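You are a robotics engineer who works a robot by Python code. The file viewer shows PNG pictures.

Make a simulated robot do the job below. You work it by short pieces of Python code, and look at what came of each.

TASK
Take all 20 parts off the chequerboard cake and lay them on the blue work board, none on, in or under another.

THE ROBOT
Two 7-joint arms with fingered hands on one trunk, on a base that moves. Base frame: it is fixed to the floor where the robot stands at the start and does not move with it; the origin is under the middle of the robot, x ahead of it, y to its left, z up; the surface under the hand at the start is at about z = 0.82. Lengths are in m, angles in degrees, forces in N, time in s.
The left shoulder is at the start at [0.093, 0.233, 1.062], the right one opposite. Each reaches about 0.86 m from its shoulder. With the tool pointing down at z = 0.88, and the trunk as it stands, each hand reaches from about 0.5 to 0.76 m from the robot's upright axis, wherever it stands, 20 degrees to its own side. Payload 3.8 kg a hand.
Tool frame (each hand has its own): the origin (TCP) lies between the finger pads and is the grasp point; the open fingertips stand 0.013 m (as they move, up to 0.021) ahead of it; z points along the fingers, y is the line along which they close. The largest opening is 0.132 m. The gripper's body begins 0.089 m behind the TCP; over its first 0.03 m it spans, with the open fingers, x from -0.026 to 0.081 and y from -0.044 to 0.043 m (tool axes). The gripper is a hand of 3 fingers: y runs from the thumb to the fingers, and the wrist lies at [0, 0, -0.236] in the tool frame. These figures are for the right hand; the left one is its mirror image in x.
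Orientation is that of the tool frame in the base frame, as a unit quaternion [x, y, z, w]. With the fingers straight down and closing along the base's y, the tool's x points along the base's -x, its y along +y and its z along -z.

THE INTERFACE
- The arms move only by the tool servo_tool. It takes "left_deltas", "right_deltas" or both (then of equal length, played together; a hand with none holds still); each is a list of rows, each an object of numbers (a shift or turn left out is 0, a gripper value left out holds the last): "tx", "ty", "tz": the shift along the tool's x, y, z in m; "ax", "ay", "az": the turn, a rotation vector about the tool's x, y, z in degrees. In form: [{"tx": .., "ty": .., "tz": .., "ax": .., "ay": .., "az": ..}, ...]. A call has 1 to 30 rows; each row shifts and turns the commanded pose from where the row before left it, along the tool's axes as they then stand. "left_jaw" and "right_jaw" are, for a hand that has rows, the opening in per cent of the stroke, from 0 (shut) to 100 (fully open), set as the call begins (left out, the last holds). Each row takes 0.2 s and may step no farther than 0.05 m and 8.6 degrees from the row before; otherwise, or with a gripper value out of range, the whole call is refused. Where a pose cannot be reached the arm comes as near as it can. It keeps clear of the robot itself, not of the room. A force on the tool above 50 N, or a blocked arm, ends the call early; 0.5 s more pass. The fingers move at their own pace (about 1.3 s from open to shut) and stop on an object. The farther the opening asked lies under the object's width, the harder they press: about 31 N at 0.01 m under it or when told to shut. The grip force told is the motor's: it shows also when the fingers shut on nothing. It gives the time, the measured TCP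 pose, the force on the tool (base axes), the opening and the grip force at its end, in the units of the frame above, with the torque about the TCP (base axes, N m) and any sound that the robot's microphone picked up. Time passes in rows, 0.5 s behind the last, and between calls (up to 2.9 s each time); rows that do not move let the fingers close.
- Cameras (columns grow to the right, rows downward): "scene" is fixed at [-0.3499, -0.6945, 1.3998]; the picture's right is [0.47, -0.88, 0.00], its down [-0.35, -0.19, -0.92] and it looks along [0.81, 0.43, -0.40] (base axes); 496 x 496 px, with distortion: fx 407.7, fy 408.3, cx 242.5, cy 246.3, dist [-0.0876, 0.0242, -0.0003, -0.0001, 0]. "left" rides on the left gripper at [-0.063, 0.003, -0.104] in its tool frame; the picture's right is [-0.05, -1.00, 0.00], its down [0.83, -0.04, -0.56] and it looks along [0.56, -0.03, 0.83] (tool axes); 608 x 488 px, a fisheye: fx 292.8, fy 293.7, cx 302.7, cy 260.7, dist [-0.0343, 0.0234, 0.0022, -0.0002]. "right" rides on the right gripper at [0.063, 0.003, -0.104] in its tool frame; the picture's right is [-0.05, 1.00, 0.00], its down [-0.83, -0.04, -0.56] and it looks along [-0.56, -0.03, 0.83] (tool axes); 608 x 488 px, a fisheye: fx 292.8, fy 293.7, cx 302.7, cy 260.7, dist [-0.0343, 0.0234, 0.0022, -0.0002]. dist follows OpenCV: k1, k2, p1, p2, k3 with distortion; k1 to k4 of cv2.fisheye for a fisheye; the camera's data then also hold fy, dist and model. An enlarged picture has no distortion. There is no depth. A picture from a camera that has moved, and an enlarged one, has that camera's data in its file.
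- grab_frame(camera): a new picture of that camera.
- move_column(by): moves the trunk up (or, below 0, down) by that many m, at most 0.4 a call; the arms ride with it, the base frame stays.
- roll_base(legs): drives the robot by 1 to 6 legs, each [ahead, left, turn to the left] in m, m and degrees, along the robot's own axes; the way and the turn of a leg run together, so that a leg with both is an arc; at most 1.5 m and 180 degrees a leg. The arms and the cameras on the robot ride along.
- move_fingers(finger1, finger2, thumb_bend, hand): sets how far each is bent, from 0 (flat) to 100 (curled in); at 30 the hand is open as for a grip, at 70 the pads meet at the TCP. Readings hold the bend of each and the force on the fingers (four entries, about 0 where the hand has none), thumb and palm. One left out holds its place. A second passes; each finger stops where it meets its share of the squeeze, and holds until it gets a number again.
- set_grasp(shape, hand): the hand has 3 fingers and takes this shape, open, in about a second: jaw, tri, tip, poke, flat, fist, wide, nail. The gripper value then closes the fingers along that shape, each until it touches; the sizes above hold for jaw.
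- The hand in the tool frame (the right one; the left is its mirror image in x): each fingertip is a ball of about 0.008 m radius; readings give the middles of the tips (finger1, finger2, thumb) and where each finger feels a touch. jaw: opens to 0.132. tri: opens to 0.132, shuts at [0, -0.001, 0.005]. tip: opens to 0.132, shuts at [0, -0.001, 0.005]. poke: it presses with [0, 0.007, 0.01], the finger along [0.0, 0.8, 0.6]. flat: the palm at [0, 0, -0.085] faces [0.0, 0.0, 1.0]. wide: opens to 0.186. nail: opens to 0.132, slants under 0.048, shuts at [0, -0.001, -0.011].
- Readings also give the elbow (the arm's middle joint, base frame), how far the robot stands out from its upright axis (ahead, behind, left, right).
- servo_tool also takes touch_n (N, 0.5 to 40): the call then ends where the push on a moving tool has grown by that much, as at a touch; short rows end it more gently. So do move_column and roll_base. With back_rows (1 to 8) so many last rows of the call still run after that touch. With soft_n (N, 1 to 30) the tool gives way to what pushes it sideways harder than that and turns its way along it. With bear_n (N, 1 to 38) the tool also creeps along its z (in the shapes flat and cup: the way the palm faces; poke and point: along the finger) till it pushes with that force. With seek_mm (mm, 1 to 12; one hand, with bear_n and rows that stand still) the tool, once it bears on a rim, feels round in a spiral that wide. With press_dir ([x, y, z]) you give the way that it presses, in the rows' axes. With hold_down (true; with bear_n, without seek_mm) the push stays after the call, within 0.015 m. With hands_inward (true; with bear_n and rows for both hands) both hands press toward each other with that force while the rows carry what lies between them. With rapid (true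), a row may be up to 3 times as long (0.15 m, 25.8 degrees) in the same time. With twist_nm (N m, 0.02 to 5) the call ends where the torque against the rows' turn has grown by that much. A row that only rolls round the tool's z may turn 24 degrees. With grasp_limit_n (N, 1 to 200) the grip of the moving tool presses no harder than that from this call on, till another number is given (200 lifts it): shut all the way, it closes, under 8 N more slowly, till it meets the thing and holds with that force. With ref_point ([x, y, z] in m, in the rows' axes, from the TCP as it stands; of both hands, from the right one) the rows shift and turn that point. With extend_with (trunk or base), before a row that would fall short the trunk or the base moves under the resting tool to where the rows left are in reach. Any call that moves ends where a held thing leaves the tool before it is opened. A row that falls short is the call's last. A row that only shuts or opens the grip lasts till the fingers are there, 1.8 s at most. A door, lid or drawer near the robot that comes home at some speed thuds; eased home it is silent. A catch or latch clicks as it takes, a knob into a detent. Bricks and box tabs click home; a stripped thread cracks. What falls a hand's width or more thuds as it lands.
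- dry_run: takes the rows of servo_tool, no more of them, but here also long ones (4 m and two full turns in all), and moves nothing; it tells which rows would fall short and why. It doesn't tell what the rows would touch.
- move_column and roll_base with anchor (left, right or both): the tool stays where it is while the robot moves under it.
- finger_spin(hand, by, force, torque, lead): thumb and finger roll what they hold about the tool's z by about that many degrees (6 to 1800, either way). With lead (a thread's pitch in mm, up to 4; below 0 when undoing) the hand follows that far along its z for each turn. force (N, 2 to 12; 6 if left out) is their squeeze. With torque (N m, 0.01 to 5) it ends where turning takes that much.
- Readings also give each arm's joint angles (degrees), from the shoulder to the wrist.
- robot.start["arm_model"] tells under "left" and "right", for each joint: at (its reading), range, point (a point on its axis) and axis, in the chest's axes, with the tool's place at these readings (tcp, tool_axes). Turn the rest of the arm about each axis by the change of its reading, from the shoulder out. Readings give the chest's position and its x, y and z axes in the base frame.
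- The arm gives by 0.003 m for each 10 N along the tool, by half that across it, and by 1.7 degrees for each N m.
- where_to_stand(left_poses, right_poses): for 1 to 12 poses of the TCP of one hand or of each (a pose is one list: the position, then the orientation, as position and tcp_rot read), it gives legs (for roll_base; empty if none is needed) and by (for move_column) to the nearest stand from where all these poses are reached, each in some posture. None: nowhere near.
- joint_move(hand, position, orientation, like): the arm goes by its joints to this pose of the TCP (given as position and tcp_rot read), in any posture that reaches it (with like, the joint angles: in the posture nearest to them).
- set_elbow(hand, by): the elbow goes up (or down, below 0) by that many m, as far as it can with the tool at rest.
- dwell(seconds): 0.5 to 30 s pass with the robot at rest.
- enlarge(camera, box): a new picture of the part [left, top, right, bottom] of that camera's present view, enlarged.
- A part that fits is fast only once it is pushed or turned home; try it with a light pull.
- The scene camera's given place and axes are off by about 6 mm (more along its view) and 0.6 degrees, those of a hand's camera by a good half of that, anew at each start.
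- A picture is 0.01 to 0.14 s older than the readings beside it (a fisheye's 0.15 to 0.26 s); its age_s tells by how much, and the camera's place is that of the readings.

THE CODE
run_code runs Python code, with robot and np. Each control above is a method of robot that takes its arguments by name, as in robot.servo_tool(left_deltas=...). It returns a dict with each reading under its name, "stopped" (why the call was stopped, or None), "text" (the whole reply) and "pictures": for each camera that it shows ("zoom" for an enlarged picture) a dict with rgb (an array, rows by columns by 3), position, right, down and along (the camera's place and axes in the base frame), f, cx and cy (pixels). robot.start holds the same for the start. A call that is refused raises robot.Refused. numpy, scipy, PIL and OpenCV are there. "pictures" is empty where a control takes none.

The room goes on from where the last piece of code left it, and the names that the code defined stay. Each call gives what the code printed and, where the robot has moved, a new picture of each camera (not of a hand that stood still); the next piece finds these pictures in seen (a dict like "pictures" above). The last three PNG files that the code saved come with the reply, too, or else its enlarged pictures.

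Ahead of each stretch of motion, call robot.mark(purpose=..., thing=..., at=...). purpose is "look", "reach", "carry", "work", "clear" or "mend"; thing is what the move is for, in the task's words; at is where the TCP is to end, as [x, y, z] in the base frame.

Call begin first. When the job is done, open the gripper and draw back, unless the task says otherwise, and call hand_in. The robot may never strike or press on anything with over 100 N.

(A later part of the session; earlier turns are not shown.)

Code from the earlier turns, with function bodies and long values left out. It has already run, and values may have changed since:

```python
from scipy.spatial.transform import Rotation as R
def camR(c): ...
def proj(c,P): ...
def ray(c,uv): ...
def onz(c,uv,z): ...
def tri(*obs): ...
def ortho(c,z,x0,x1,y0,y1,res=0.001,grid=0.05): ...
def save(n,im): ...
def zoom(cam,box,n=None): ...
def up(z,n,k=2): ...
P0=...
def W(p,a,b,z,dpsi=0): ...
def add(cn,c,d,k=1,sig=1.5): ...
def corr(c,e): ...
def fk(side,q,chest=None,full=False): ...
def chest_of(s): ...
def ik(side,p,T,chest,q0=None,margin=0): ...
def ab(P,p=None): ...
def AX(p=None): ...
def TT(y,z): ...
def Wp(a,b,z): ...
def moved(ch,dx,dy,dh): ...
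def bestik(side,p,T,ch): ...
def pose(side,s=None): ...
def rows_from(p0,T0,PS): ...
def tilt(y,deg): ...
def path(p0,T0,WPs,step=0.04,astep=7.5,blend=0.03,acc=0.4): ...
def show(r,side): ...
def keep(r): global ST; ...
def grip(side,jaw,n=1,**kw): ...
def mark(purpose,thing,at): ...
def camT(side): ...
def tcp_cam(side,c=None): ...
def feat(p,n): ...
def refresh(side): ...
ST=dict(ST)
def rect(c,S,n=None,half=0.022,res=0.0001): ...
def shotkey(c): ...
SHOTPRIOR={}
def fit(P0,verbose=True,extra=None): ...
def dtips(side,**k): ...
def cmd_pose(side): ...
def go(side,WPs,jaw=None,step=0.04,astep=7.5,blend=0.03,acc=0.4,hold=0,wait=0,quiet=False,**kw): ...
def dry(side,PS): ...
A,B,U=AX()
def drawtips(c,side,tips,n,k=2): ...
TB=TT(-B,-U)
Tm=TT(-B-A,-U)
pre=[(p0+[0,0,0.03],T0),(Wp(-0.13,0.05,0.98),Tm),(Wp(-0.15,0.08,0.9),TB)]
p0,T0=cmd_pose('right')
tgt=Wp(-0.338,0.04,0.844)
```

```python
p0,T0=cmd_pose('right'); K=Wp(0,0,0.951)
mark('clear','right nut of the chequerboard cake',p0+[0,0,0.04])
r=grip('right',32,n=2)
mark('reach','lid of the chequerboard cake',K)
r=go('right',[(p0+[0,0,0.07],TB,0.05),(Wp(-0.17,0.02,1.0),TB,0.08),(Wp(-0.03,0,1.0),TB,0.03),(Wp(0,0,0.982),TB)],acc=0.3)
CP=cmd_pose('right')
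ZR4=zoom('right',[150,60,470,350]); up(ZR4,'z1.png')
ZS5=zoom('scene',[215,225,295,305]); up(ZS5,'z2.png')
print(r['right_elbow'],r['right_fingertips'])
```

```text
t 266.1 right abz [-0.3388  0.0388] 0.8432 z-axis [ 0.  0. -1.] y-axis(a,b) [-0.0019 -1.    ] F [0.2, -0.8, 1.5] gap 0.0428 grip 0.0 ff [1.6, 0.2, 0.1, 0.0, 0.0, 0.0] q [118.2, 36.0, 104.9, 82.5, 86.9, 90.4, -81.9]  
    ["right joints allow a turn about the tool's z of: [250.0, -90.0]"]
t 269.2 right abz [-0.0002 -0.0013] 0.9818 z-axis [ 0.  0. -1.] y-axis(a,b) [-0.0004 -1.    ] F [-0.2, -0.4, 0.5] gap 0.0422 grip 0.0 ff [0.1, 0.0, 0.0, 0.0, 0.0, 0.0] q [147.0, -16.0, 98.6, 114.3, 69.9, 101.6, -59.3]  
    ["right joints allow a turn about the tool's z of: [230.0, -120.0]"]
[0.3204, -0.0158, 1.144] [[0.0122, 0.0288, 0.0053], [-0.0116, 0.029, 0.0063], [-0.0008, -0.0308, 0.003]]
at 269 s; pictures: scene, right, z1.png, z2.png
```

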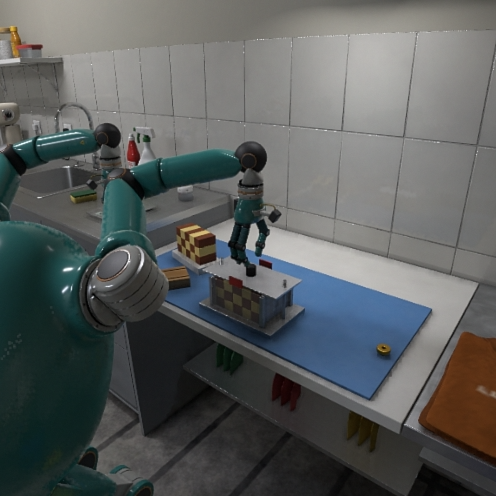

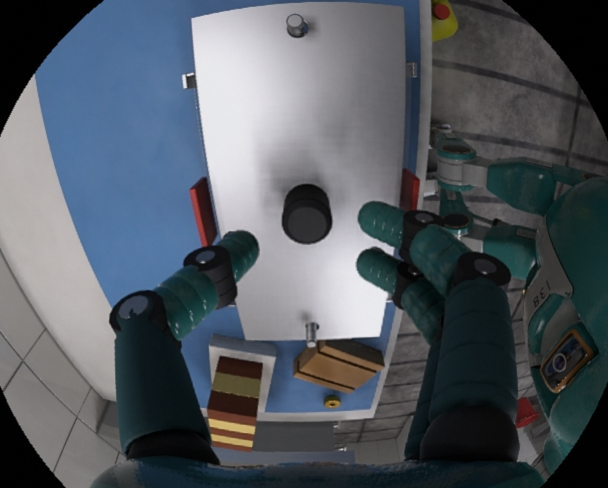

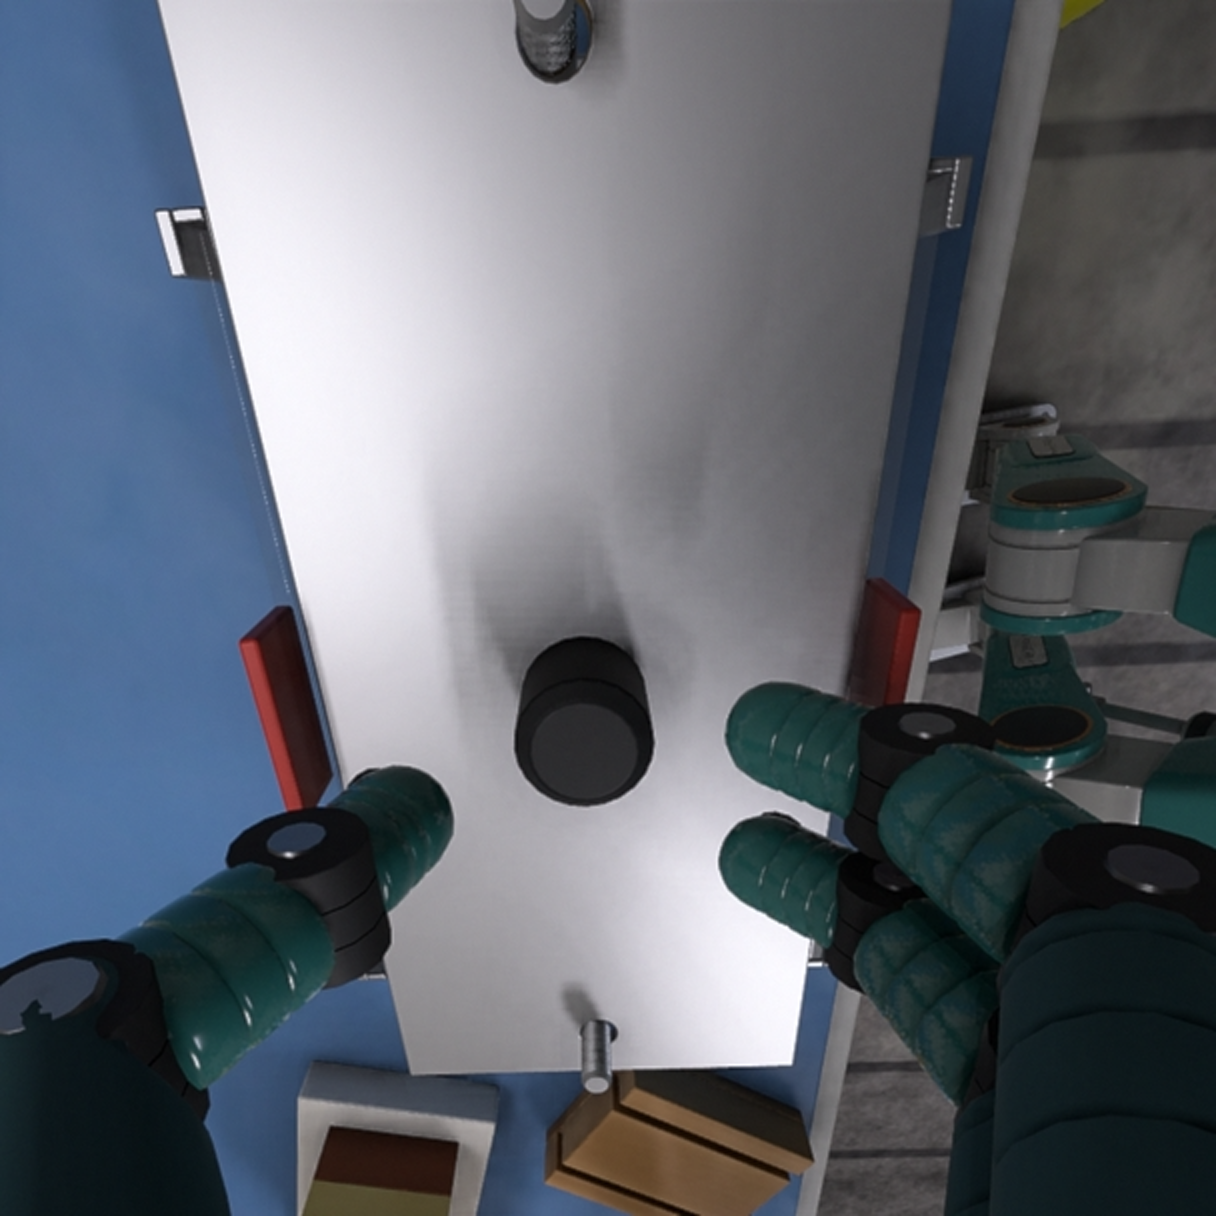

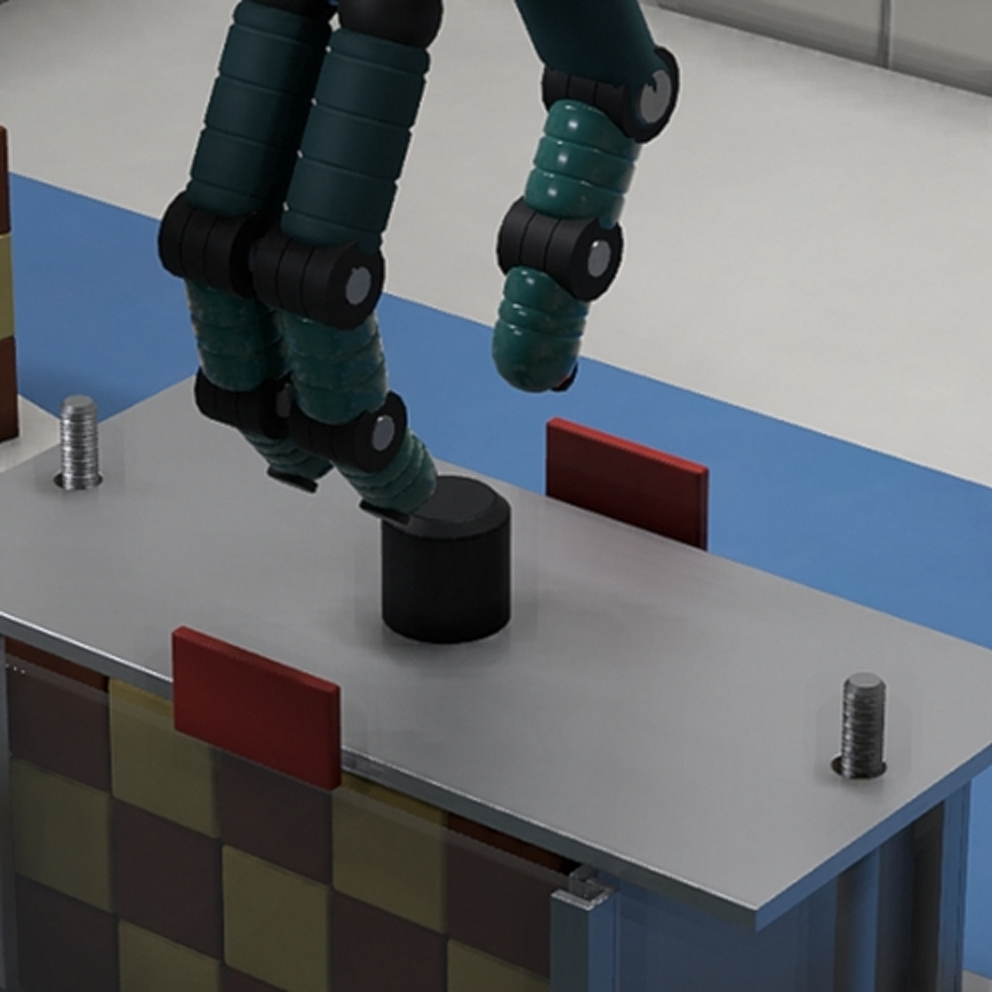

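```python
SHOTPRIOR[shotkey(ZR4)]=CP[0]+[0,0,-0.0004]-tcp_cam('right',ZR4)[0]
add('right',ZR4,{'stud_L':(596,1083),'post_FR':(156,210),'post_NR':(972,157),'tab_FR':(241,643),'tab_NR':(920,610),'post_FL':(364,977)},2,1.5)
PM,E=fit(P0,extra=lambda p,E:[(p['zb']-0.8287)/0.0007]); A,B,U=AX(); TB=TT(-B,-U)
zr=corr(ZR4,E['right']); pc,Tc=tcp_cam('right',ZR4)
def rel(c,uv,z,side='right',cp=None):
    cc=corr(c,E[side]); cc['position']=cc['position']+((cp if cp is not None else CP)[0]-[0,0,0.0004]-tcp_cam(side,c)[0]); return onz(cc,uv,z)
print('knob',ab(rel(ZR4,(292,374),PM['zK'])))
print('tabF',[ab(rel(ZR4,np.array(u)/2,PM['zT'])) for u in((241,643),(258,643))],'tabN',[ab(rel(ZR4,np.array(u)/2,PM['zT'])) for u in((920,610),(902,610))])
```

```text
cx=0.4458(0.4) cy=-0.2787(0.4) psi=0.1895(2.2) zb=0.8295(0.6) Ba=0.1140(0.3) Bb=0.0741(0.3) zB=0.8417(0.6) La=0.1138(0.3) Lb=0.0544(0.2) zL=0.9305(0.5) Sa=0.0989(0.3) zS=0.9480(0.5) zK=0.9568(0.6) Ta=0.0197(0.2) Tb=0.0609(0.2) zT=0.9456(0.5) zT0=0.9238(0.6) Pa=0.0831(0.3) Pb=0.0645(0.2) zP=0.9235(0.5) w=0.0282(0.2) Fb=0.0540(0.3) lo_a=-0.0003(0.2) lo_b=-0.0002(0.2) ta=0.0001(0.3) tfa=-0.0001(0.3) bl=0.4468(1.3) br=-0.3685(1.4) bn=-0.1044(0.7) bf=0.2915(2.6) dpsi=0.0011(1.7)
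scene [-3.5258 -1.3522  3.3738] [-0.048  -0.6792  0.2902]
right [-1.3921 -0.8797 -0.1722] [ 0.1988 -0.3486 -0.1427]
left [-2.5729 -0.1054 -5.8916] [-0.122   0.0289 -0.1036]
shots [[0.0, -0.0, -0.9], [2.1, 0.7, 0.3], [0.3, -0.2, -0.0], [0.5, 1.2, -1.3], [3.1, -0.7, -0.4], [0.2, 0.5, -0.7], [0.9, -0.2, -0.4]]
rms 0.6910958628711709
left knob [-0.3965  3.2161]
knob [-0.001   0.0002]
tabF [array([-0.0195,  0.0612]), array([-0.0193,  0.0582])] tabN [array([-0.0193, -0.0596]), array([-0.0195, -0.0565])]
at 269 s; pictures: none, as the robot has not moved
```

```python
K=Wp(-0.001,0.0,0.9505)
r=go('right',[(K,TB)],step=0.015)
r=grip('right',0,grasp_limit_n=25)
mark('carry','lid of the chequerboard cake',Wp(-0.245,-0.043,0.853))
r=go('right',[(K+[0,0,0.042],TB)],step=0.008,hold=2)
print(r['right_mean force'] if 'right_mean force' in r else '',r['right_torque'])
z=zoom('scene',[195,215,315,335],'z1.png')
```

```text
t 270.3 right abz [-0.0018 -0.0009] 0.9505 z-axis [ 0.  0. -1.] y-axis(a,b) [-0.0025 -1.    ] F [0.3, -0.2, 0.2] gap 0.0422 grip 0.2 ff [0.1, 0.0, 0.0, 0.0, 0.0, 0.0] q [144.0, -17.3, 100.3, 116.5, 73.7, 99.5, -60.0]  
    ["right joints allow a turn about the tool's z of: [230.0, -120.0]"]
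t 272.0 right abz [-0.0019 -0.0005] 0.9504 z-axis [ 0.  0. -1.] y-axis(a,b) [-0.001 -1.   ] F [1.0, -0.8, -0.2] gap 0.0166 grip 24.7 ff [11.4, 12.1, 0.0, 0.0, 24.0, 0.0] q [143.9, -17.3, 100.3, 116.5, 73.8, 99.4, -60.0]  
    ["right joints allow a turn about the tool's z of: [230.0, -120.0]"]
t 274.0 right abz [-0.0015 -0.    ] 0.9919 z-axis [ 0.0015  0.0013 -1.    ] y-axis(a,b) [-0.0025 -1.    ] F [0.6, -0.7, -3.2] gap 0.0166 grip 25.2 ff [11.8, 11.9, 0.0, 0.0, 22.2, 0.0] q [147.7, -15.0, 98.0, 112.8, 69.0, 102.4, -58.8]  
    ["right joints allow a turn about the tool's z of: [230.0, -120.0]"]
[0.3, -0.08, -3.31] [0.01, -0.01, 0.04]
at 274 s; pictures: scene, right, z1.png
```

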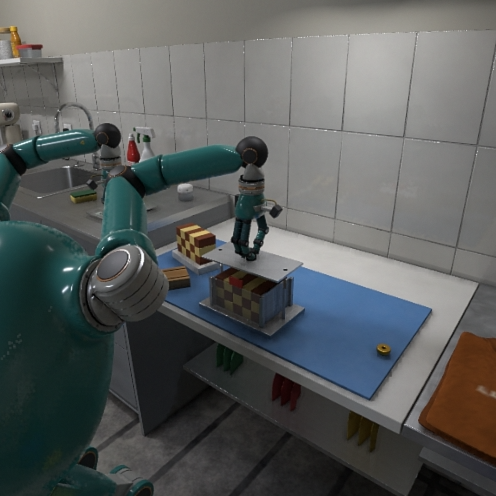

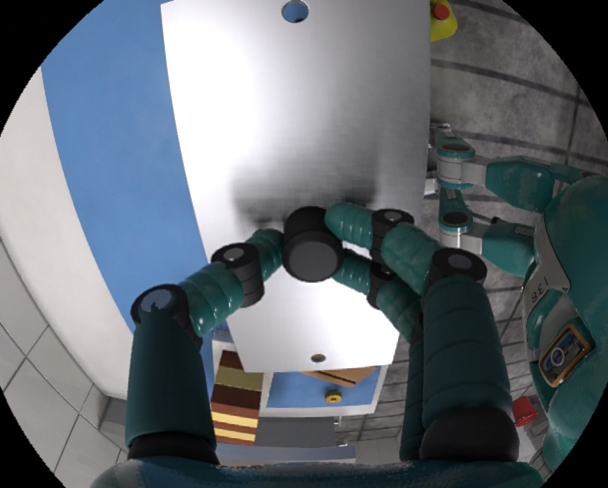

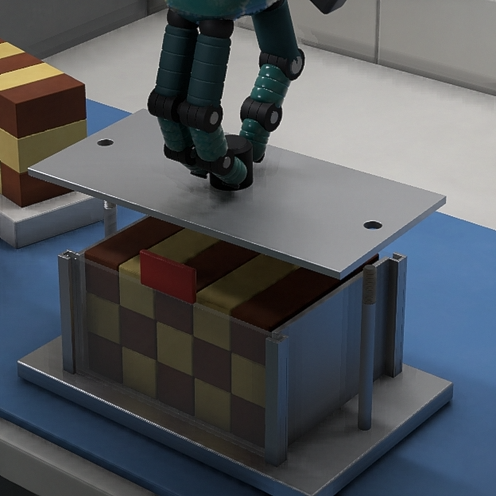

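```python
CP=cmd_pose('right'); g=robot.grab_frame(camera='right')['pictures']['right']; zl_=CP[0][2]-0.0205
h1,h2=ab(rel(g,(295,11),zl_)),ab(rel(g,(318,358),zl_)); print(h1,h2,ab(rel(g,(161,5),zl_)),ab(rel(g,(243,372),zl_)),ab(rel(g,(391,364),zl_)))
mid=(h1+h2)/2-ab(CP[0]); ang=np.degrees(np.arctan2(h2[1]-h1[1],h2[0]-h1[0])); print(mid,ang)
Tl=R.from_euler('z',ang,degrees=True).as_matrix()@TB
tgt=Wp(-0.243,-0.043-mid[1],0.853)
r=go('right',[(tgt+[0,0,0.137],Tl,0.03),(tgt+[0,0,0.011],Tl)],step=0.03,acc=0.3)
r=go('right',[(tgt-[0,0,0.006],Tl)],step=0.003,acc=1,touch_n=3)
print(cmd_pose('right')[0])
z=zoom('scene',[270,270,420,420],'z1.png')
```

```text
[-0.0995  0.0006] [ 0.098  -0.0029] [-0.1138  0.0564] [0.1151 0.0533] [ 0.1117 -0.0568]
[ 0.     -0.0012] -0.9907428648668754
t 277.5 right abz [-0.2434 -0.0412] 0.8626 z-axis [-0.0006 -0.0056 -1.    ] y-axis(a,b) [ 0.0159 -0.9999] F [-0.4, 0.3, -3.3] gap 0.0167 grip 25.6 ff [11.3, 13.1, 0.0, 0.0, 22.5, 0.1] q [134.8, 21.3, 108.5, 114.5, 77.6, 79.9, -92.9]  
    ["right joints allow a turn about the tool's z of: [260.0, -100.0]"]
t 279.2 right abz [-0.2443 -0.0406] 0.8521 z-axis [-0.0006 -0.0056 -1.    ] y-axis(a,b) [ 0.0159 -0.9999] F [1.4, -0.3, -2.2] gap 0.0174 grip 24.1 ff [12.0, 14.1, 0.0, 0.1, 23.7, 0.0] q [133.8, 21.4, 109.7, 114.6, 78.9, 79.2, -93.2] STOP stopped in row 6 (right hand): the force on the tool changed by as much as was asked; the commanded pose now lies on the row's line, as far along as the tool got
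    ["right joints allow a turn about the tool's z of: [260.0, -80.0]", "stopped in row 6 (right hand): the force on the tool changed by as much as was asked; the commanded pose now lies on the row's line, as far along as the tool got"]
[ 0.359  -0.5094  0.853 ]
at 279 s; pictures: scene, right, z1.png
```

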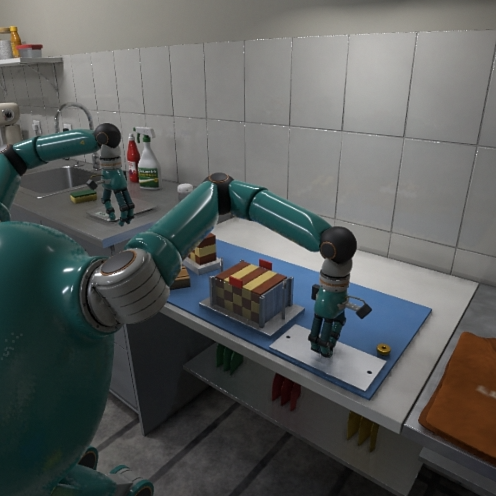

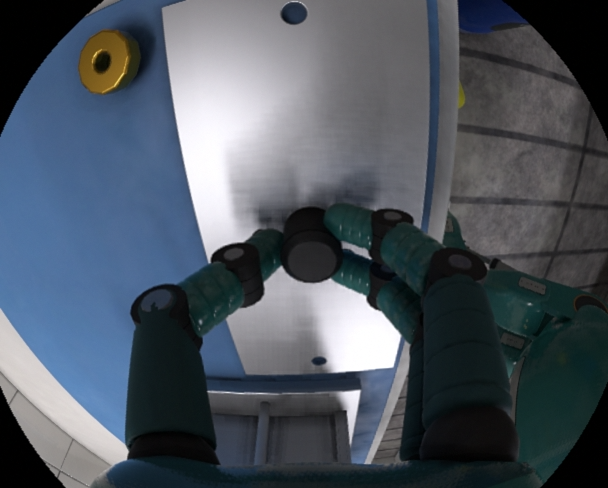

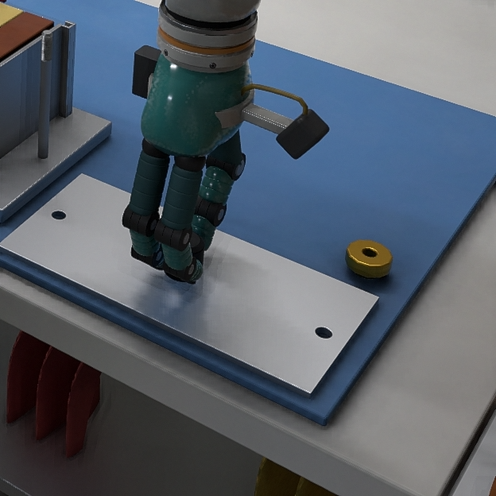

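```python
p0,T0=cmd_pose('right'); G=Wp(0,0.0597,0.9425)
mark('clear','lid of the chequerboard cake',p0+[0,0,0.04])
r=grip('right',27,n=2)
mark('reach','far slide of the chequerboard cake',G)
r=go('right',[(p0+[0,0,0.07],T0,0.04),(Wp(-0.15,0.0,0.99),TB,0.06),(Wp(-0.02,0.055,0.995),TB,0.03),(G+[0,0,0.028],TB)],acc=0.3)
CP=cmd_pose('right')
ZR5=zoom('right',[190,60,470,350]); up(ZR5,'z1.png')
ZS6=zoom('scene',[225,220,305,300]); up(ZS6,'z2.png')
print(r['right_elbow'],r['right_fingertips'])
```

```text
t 280.5 right abz [-0.2421 -0.0419] 0.8522 z-axis [-0.0006 -0.0056 -1.    ] y-axis(a,b) [ 0.0159 -0.9999] F [0.2, -0.3, 0.9] gap 0.0358 grip 0.1 ff [0.0, 0.1, 0.0, 0.1, 0.1, 0.0] q [133.9, 21.2, 109.7, 114.7, 79.0, 79.2, -93.2]  
    ["right joints allow a turn about the tool's z of: [260.0, -80.0]"]
t 283.3 right abz [0.002  0.0595] 0.971 z-axis [ 0.0013 -0.0015 -1.    ] y-axis(a,b) [-0.001 -1.   ] F [-0.8, 0.8, 0.4] gap 0.0358 grip 0.1 ff [0.0, 0.1, 0.0, 0.0, 0.1, 0.1] q [143.6, -10.3, 101.1, 101.1, 74.4, 100.4, -51.3]  
    ["right joints allow a turn about the tool's z of: [220.0, -130.0]"]
[0.3448, -0.044, 1.1447] [[0.0119, 0.0258, 0.0052], [-0.0119, 0.0251, 0.0049], [0.0006, -0.0271, 0.0043]]
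at 283 s; pictures: scene, right, z1.png, z2.png
```

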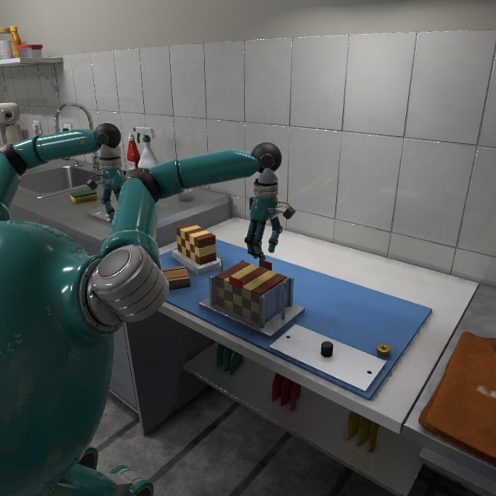

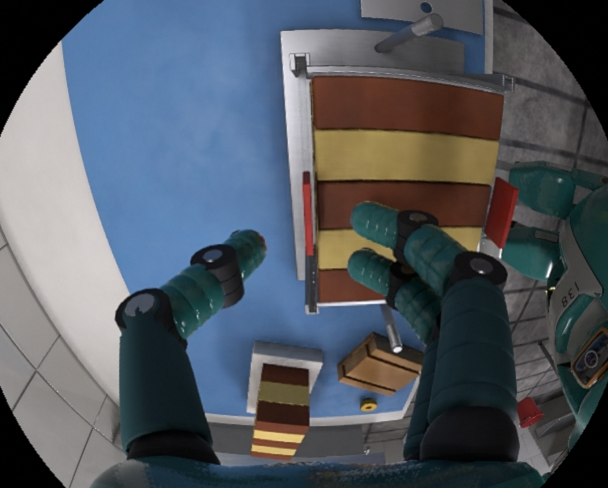

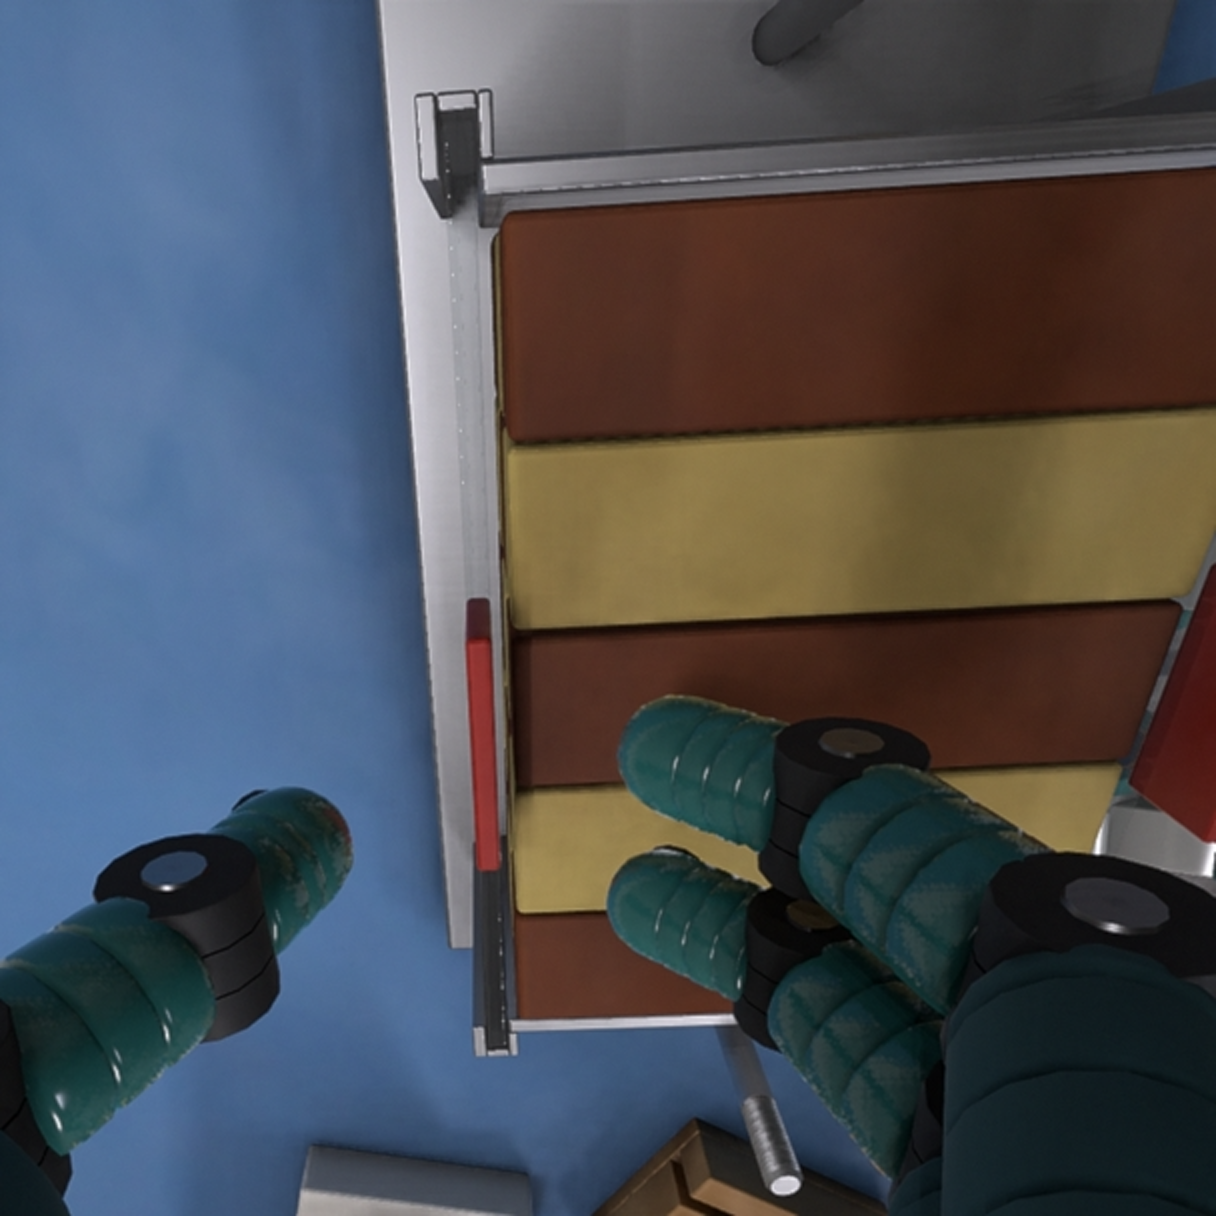

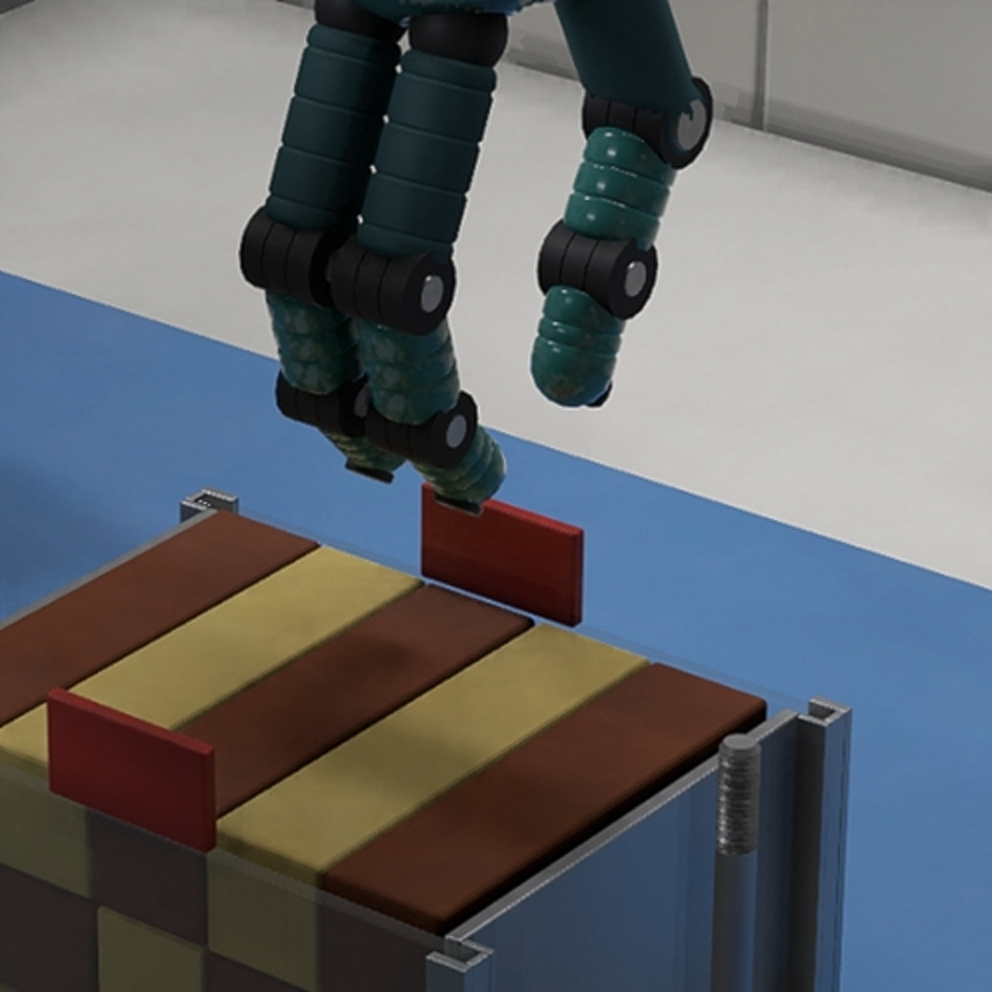

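```python
zt=PM['zB']+3*PM['w']; print('bar top',zt)
print('tab',[ab(rel(ZR5,np.array(u)/2,PM['zT'])) for u in((479,642),(488,868))])
print('bars far ends',[ab(rel(ZR5,np.array(u)/2,zt)) for u in((504,213),(510,445),(513,631),(516,789),(517,913),(518,1018))])
print('bars near ends',[ab(rel(ZR5,np.array(u)/2,zt)) for u in((1181,600),(1120,763))])
print('wall',[ab(rel(ZR5,np.array(u)/2,PM['zP'])) for u in((483,163),(483,193),(418,95),(420,182),(438,182),(455,110),(479,110),(513,1020))])
zs=corr(ZS6,E['scene']); zr=corr(ZR5,E['right']); zr['position']=zr['position']+CP[0]-tcp_cam('right',ZR5)[0]
for n,u1,u2 in (('DIP',(456,431),(851,743)),('PIP',(430,294),(1116,905)),('thDIP',(637,275),(176,872))):
    P,e=tri((zs,np.array(u1)/2),(zr,np.array(u2)/2)); print(n,CP[1].T@(P-CP[0]),e)
```

```text
bar top 0.926488062477411
tab [array([-0.0203,  0.0594]), array([0.0181, 0.0595])]
bars far ends [array([-0.0707,  0.0538]), array([-0.0431,  0.0537]), array([-0.0154,  0.0539]), array([0.0135, 0.054 ]), array([0.041 , 0.0544]), array([0.0685, 0.0548])]
bars near ends [array([-0.0151, -0.0529]), array([ 0.0136, -0.0529])]
wall [array([-0.0762,  0.0563]), array([-0.0731,  0.0564]), array([-0.0834,  0.0642]), array([-0.0747,  0.0646]), array([-0.0746,  0.0622]), array([-0.0817,  0.0596]), array([-0.0816,  0.0565]), array([0.0716, 0.0558])]
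DIP [ 0.0188  0.041  -0.0115] [0.0004 0.0004]
PIP [ 0.0193  0.0506 -0.0441] [0.0004 0.0004]
thDIP [ 0.0091 -0.0345 -0.0169] [0.0004 0.0004]
at 283 s; pictures: none, as the robot has not moved
```

```python
G=Wp(-0.001,0.0592,0.9425)
r=go('right',[(G,TB)],step=0.014)
r=grip('right',0,grasp_limit_n=25)
print(r['right_fingertips'])
mark('work','far slide of the chequerboard cake',G+[0,0,0.1])
r=go('right',[(G+[0,0,0.1],TB)],step=0.018,acc=0.3)
CP=cmd_pose('right')
ZS7=zoom('scene',[215,180,325,290]); up(ZS7,'z1.png')
ZR6=zoom('right',[190,60,470,350]); up(ZR6,'z2.png')
```

```text
t 284.5 right abz [-0.0012  0.0594] 0.9406 z-axis [ 0.0028 -0.0003 -1.    ] y-axis(a,b) [-0.001 -1.   ] F [0.4, 0.2, 0.0] gap 0.0358 grip 0.0 ff [0.1, 0.1, 0.0, 0.1, 0.0, 0.0] q [142.4, -11.2, 103.6, 103.5, 76.4, 97.2, -52.4]  
    ["right joints allow a turn about the tool's z of: [220.0, -130.0]"]
t 286.4 right abz [-0.0012  0.0593] 0.9409 z-axis [ 0.0028 -0.0003 -1.    ] y-axis(a,b) [-0.001 -1.   ] F [-0.2, -0.4, 0.4] gap 0.0 grip 25.1 ff [5.8, 4.0, 0.0, 0.0, 9.9, 0.0] q [142.4, -11.2, 103.6, 103.5, 76.4, 97.3, -52.3]  
    ["right joints allow a turn about the tool's z of: [220.0, -130.0]"]
[[0.0117, 0.0074, 0.0044], [-0.0114, 0.0089, 0.0047], [0.0002, -0.008, 0.0038]]
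t 288.5 right abz [-0.0015  0.0588] 1.0427 z-axis [ 0.0028 -0.0003 -1.    ] y-axis(a,b) [-0.001 -1.   ] F [0.2, 0.1, -1.5] gap 0.0 grip 24.8 ff [12.4, 11.3, 0.0, 0.1, 23.7, 0.1] q [149.8, -5.6, 98.3, 93.7, 68.0, 105.9, -49.3]  
    ["right joints allow a turn about the tool's z of: [220.0, -130.0]"]
at 289 s; pictures: scene, right, z1.png, z2.png
```

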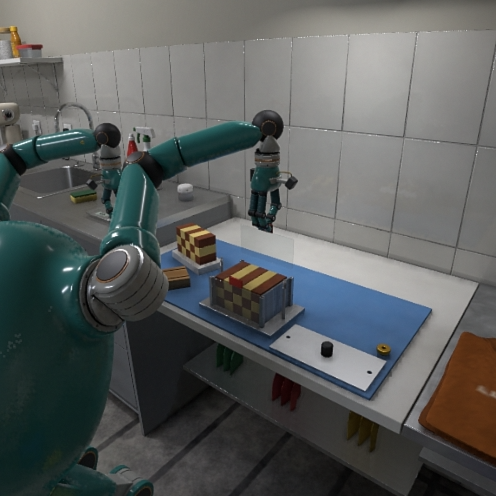

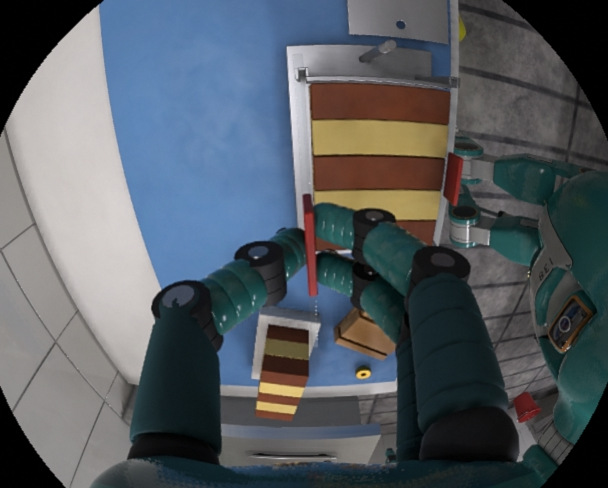

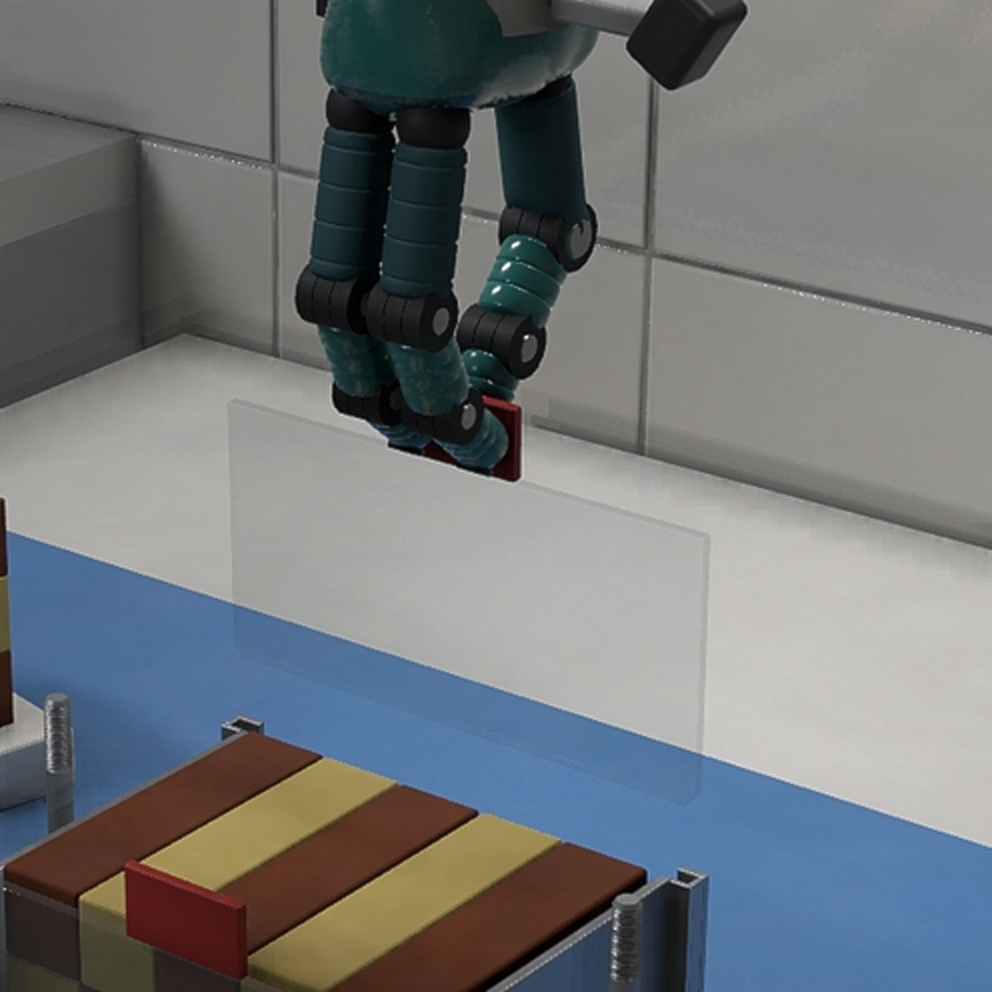

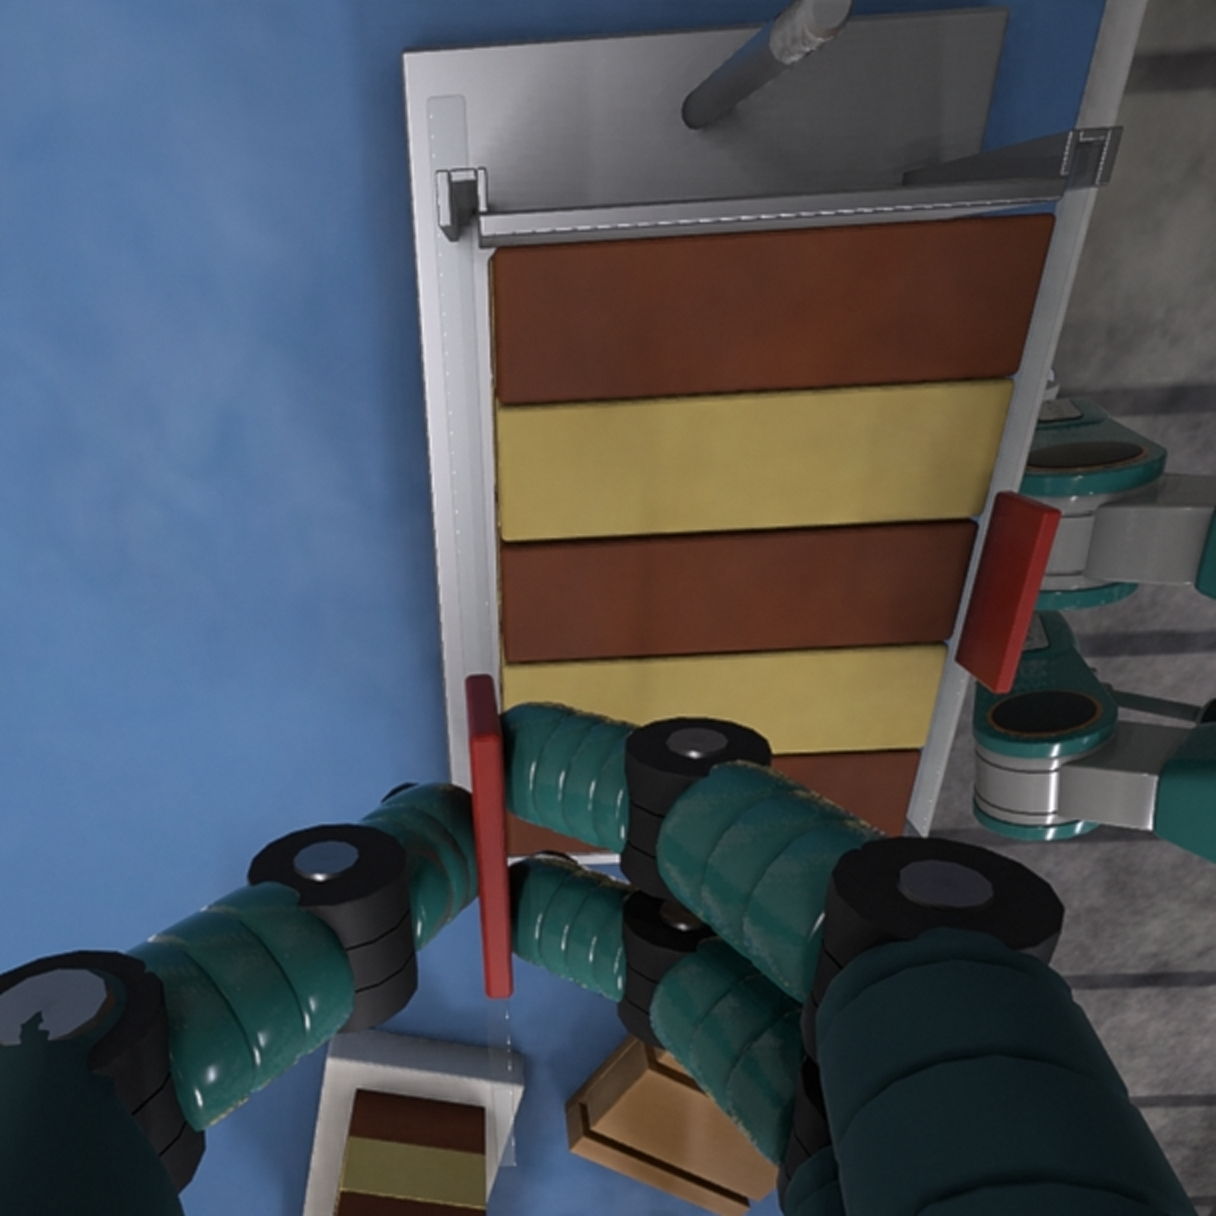

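```python
def simarm(PS,side='right'):
    q=np.array(ST[side+'_joint angles']); ch=chest_of(ST); out=[]
    for p,T in PS:
        q,e=ik(side,p,T,ch,q); _,_,J=fk(side,q,ch,True); out.append((q,e,J))
    return out
def laypose(a,be,th=25,lift=0.0):
    t=np.radians(th); return Wp(a,be-0.1008*np.cos(t),0.829+0.0015+0.1008*np.sin(t)+lift),tilt(-1,90-th)
pl,Tl=laypose(-0.281,0.279,25,0.012)
WP=[(Wp(-0.15,0.11,1.03),tilt(-1,20),0.08),(Wp(-0.275,0.17,0.95),tilt(-1,50),0.05),(pl,Tl)]
PS=path(*CP,WP,step=0.03,astep=5,acc=0.3); print(len(PS),dry('right',PS))
for (p,T),(q,e,J) in zip(PS,simarm(PS)):
    edge=p+0.1008*T[:,2]
    print(ab(p),'%.3f'%p[2],'edge',ab(edge),'%.3f'%edge[2],'elbow',ab(J[3]),'%.3f'%J[3][2],'wrist %.3f'%J[5][2],np.round(q),'%.1f'%e)
```

```text
17 every row is in reach
[-0.0094  0.0623] 1.042 edge [-0.0094  0.0642] 0.941 elbow [ 0.1911 -0.1445] 1.187 wrist 1.279 [150.  -5.  98.  94.  69. 105. -50.] 0.0
[-0.0259  0.0679] 1.041 edge [-0.0259  0.0737] 0.940 elbow [ 0.1846 -0.1394] 1.189 wrist 1.277 [149.  -3.  98.  95.  70. 103. -52.] 0.0
[-0.0508  0.0763] 1.039 edge [-0.0508  0.088 ] 0.939 elbow [ 0.1737 -0.1314] 1.192 wrist 1.273 [149.  -1.  98.  97.  72. 100. -56.] 0.0
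[-0.0783  0.0857] 1.036 edge [-0.0783  0.1038] 0.937 elbow [ 0.16   -0.1222] 1.196 wrist 1.269 [149.   2.  97.  98.  74.  97. -59.] 0.0
[-0.1056  0.0953] 1.032 edge [-0.1056  0.1199] 0.935 elbow [ 0.1449 -0.1128] 1.199 wrist 1.262 [148.   5.  98.  99.  77.  93. -63.] 0.0
[-0.1324  0.1054] 1.026 edge [-0.1324  0.1363] 0.930 elbow [ 0.1289 -0.1033] 1.200 wrist 1.251 [147.   8.  98. 100.  81.  90. -67.] 0.0
[-0.1567  0.1151] 1.018 edge [-0.1567  0.1531] 0.925 elbow [ 0.1141 -0.095 ] 1.200 wrist 1.237 [146.  11.  99. 101.  86.  87. -71.] 0.0
[-0.1783  0.1243] 1.009 edge [-0.1783  0.1701] 0.919 elbow [ 0.1008 -0.0879] 1.198 wrist 1.220 [146.  14. 100. 103.  91.  85. -75.] 0.0
[-0.1994  0.1338] 0.998 edge [-0.1994  0.187 ] 0.912 elbow [ 0.086  -0.0802] 1.195 wrist 1.199 [145.  16. 102. 104.  98.  82. -80.] 0.0
[-0.2198  0.1435] 0.985 edge [-0.2198  0.2038] 0.905 elbow [ 0.0695 -0.072 ] 1.190 wrist 1.175 [143.  19. 105. 105. 105.  81. -86.] 0.0
[-0.24    0.1532] 0.972 edge [-0.24    0.2202] 0.897 elbow [ 0.051  -0.0637] 1.182 wrist 1.149 [141.  23. 107. 105. 112.  80. -91.] 0.0
[-0.2569  0.162 ] 0.959 edge [-0.2569  0.2351] 0.889 elbow [ 0.0338 -0.0565] 1.173 wrist 1.121 [139.  26. 110. 105. 119.  79. -96.] 0.0
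[-0.2695  0.1699] 0.943 edge [-0.2695  0.2487] 0.880 elbow [ 0.0188 -0.05  ] 1.161 wrist 1.090 [ 137.   28.  114.  105.  127.   79. -101.] 0.0
[-0.2772  0.1773] 0.923 edge [-0.2772  0.2611] 0.867 elbow [ 0.0065 -0.0439] 1.145 wrist 1.054 [ 134.   30.  118.  106.  135.   80. -106.] 0.0
[-0.2792  0.1825] 0.904 edge [-0.2792  0.2703] 0.855 elbow [-0.0015 -0.0394] 1.130 wrist 1.020 [ 131.   31.  122.  106.  143.   81. -111.] 0.0
[-0.2804  0.1859] 0.891 edge [-0.2804  0.2762] 0.847 elbow [-0.0074 -0.0367] 1.118 wrist 0.997 [ 129.   32.  125.  105.  147.   82. -114.] 0.0
[-0.281   0.1876] 0.885 edge [-0.281  0.279] 0.842 elbow [-0.0106 -0.0355] 1.112 wrist 0.985 [ 128.   32.  127.  105.  150.   83. -115.] 0.0
at 289 s; pictures: scene
```

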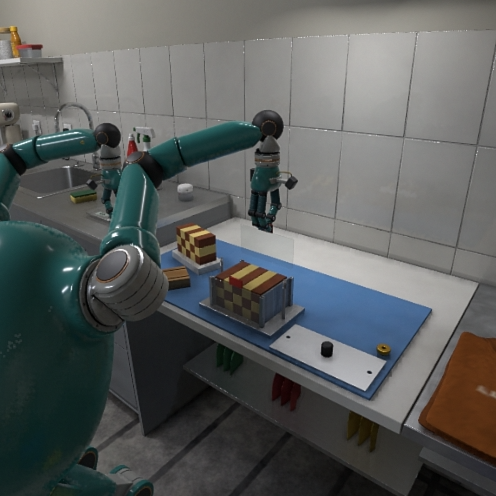

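```python
mark('carry','far slide of the chequerboard cake',laypose(-0.281,0.279)[0])
pl,Tl=laypose(-0.281,0.279,28,0.02)
WP=[(Wp(-0.15,0.11,1.03),tilt(-1,20),0.08),(Wp(-0.275,0.17,0.95),tilt(-1,48),0.05),(pl,Tl)]
r=go('right',WP,step=0.03,astep=5,acc=0.3); print(ab(r['right_elbow']),r['right_elbow'])
CP=cmd_pose('right')
ZS8=zoom('scene',[300,250,450,400]); up(ZS8,'z1.png')
```

```text
t 292.3 right abz [-0.282   0.1909] 0.8962 z-axis [ 0.8669 -0.1666 -0.4697] y-axis(a,b) [ 0.0003 -0.4697] F [-0.2, 1.1, -1.1] gap 0.0 grip 25.3 ff [13.0, 11.1, 0.0, 0.1, 23.5, 0.1] q [131.8, 32.6, 124.8, 104.1, 143.7, 79.8, -113.4]  
    ["right joints allow a turn about the tool's z of: [320.0, -80.0]"]
[-0.0104 -0.0414] [0.4032, -0.2811, 1.1326]
at 292 s; pictures: scene, right, z1.png
```

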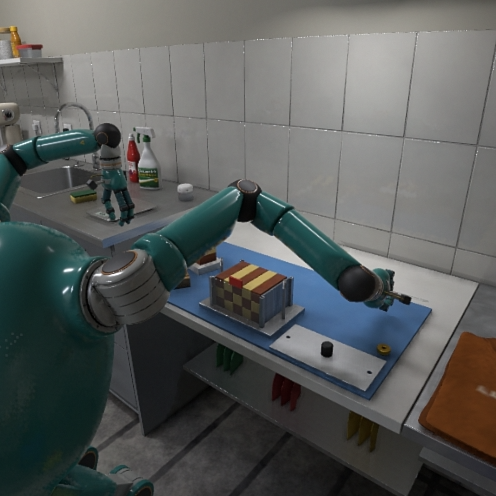

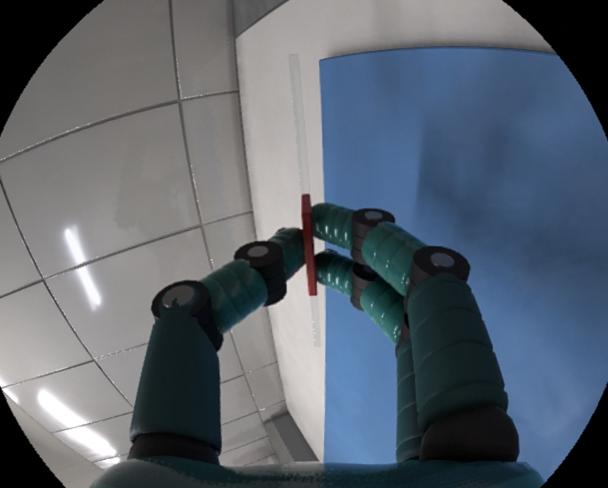

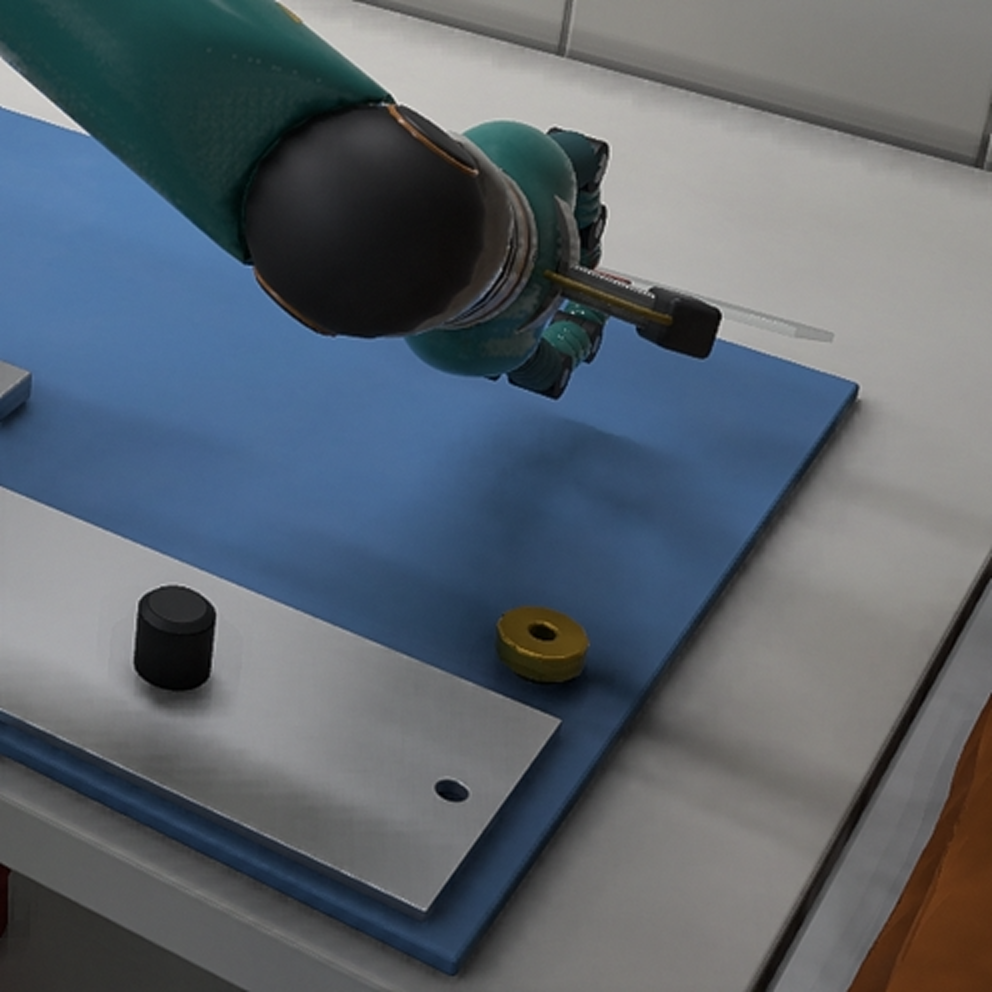

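```python
g=robot.grab_frame(camera='right')['pictures']['right']
print('corner',ab(rel(g,(320,60),0.829)),ab(onz(corr(ZS8,E['scene']),(429.5,193.5),0.829)), 'far edge',ab(rel(g,(324,400),0.829)))
zs=corr(ZS8,E['scene']); print('lid',[ab(onz(zs,np.array(u)/2,0.833)) for u in((561,719),(426,909))],'nut',ab(onz(zs,(272,316),0.845)))
pl=Wp(-0.281,0.186,0.8715); Tl=tilt(-1,63)
r=go('right',[(pl,Tl)],step=0.006,touch_n=5)
z=zoom('scene',[350,260,450,360],'z1.png'); z=zoom('right',[230,20,470,360],'z2.png')
```

```text
corner [-0.3678  0.2881] [-0.3702  0.2895] far edge [0.0667 0.2951]
lid [array([-0.3545,  0.0131]), array([-0.3555, -0.0959])] nut [-0.3375  0.0377]
t 293.9 right abz [-0.2811  0.1861] 0.8709 z-axis [ 0.8737 -0.1667 -0.4571] y-axis(a,b) [ 0.0034 -0.4571] F [-0.6, 0.0, -0.2] gap 0.0 grip 25.1 ff [13.6, 10.6, 0.0, 0.1, 24.1, 0.1] q [128.8, 32.9, 127.8, 104.3, 147.7, 81.1, -115.9]  
    ["right joints allow a turn about the tool's z of: [310.0, -80.0]"]
at 294 s; pictures: scene, right, z1.png, z2.png
```

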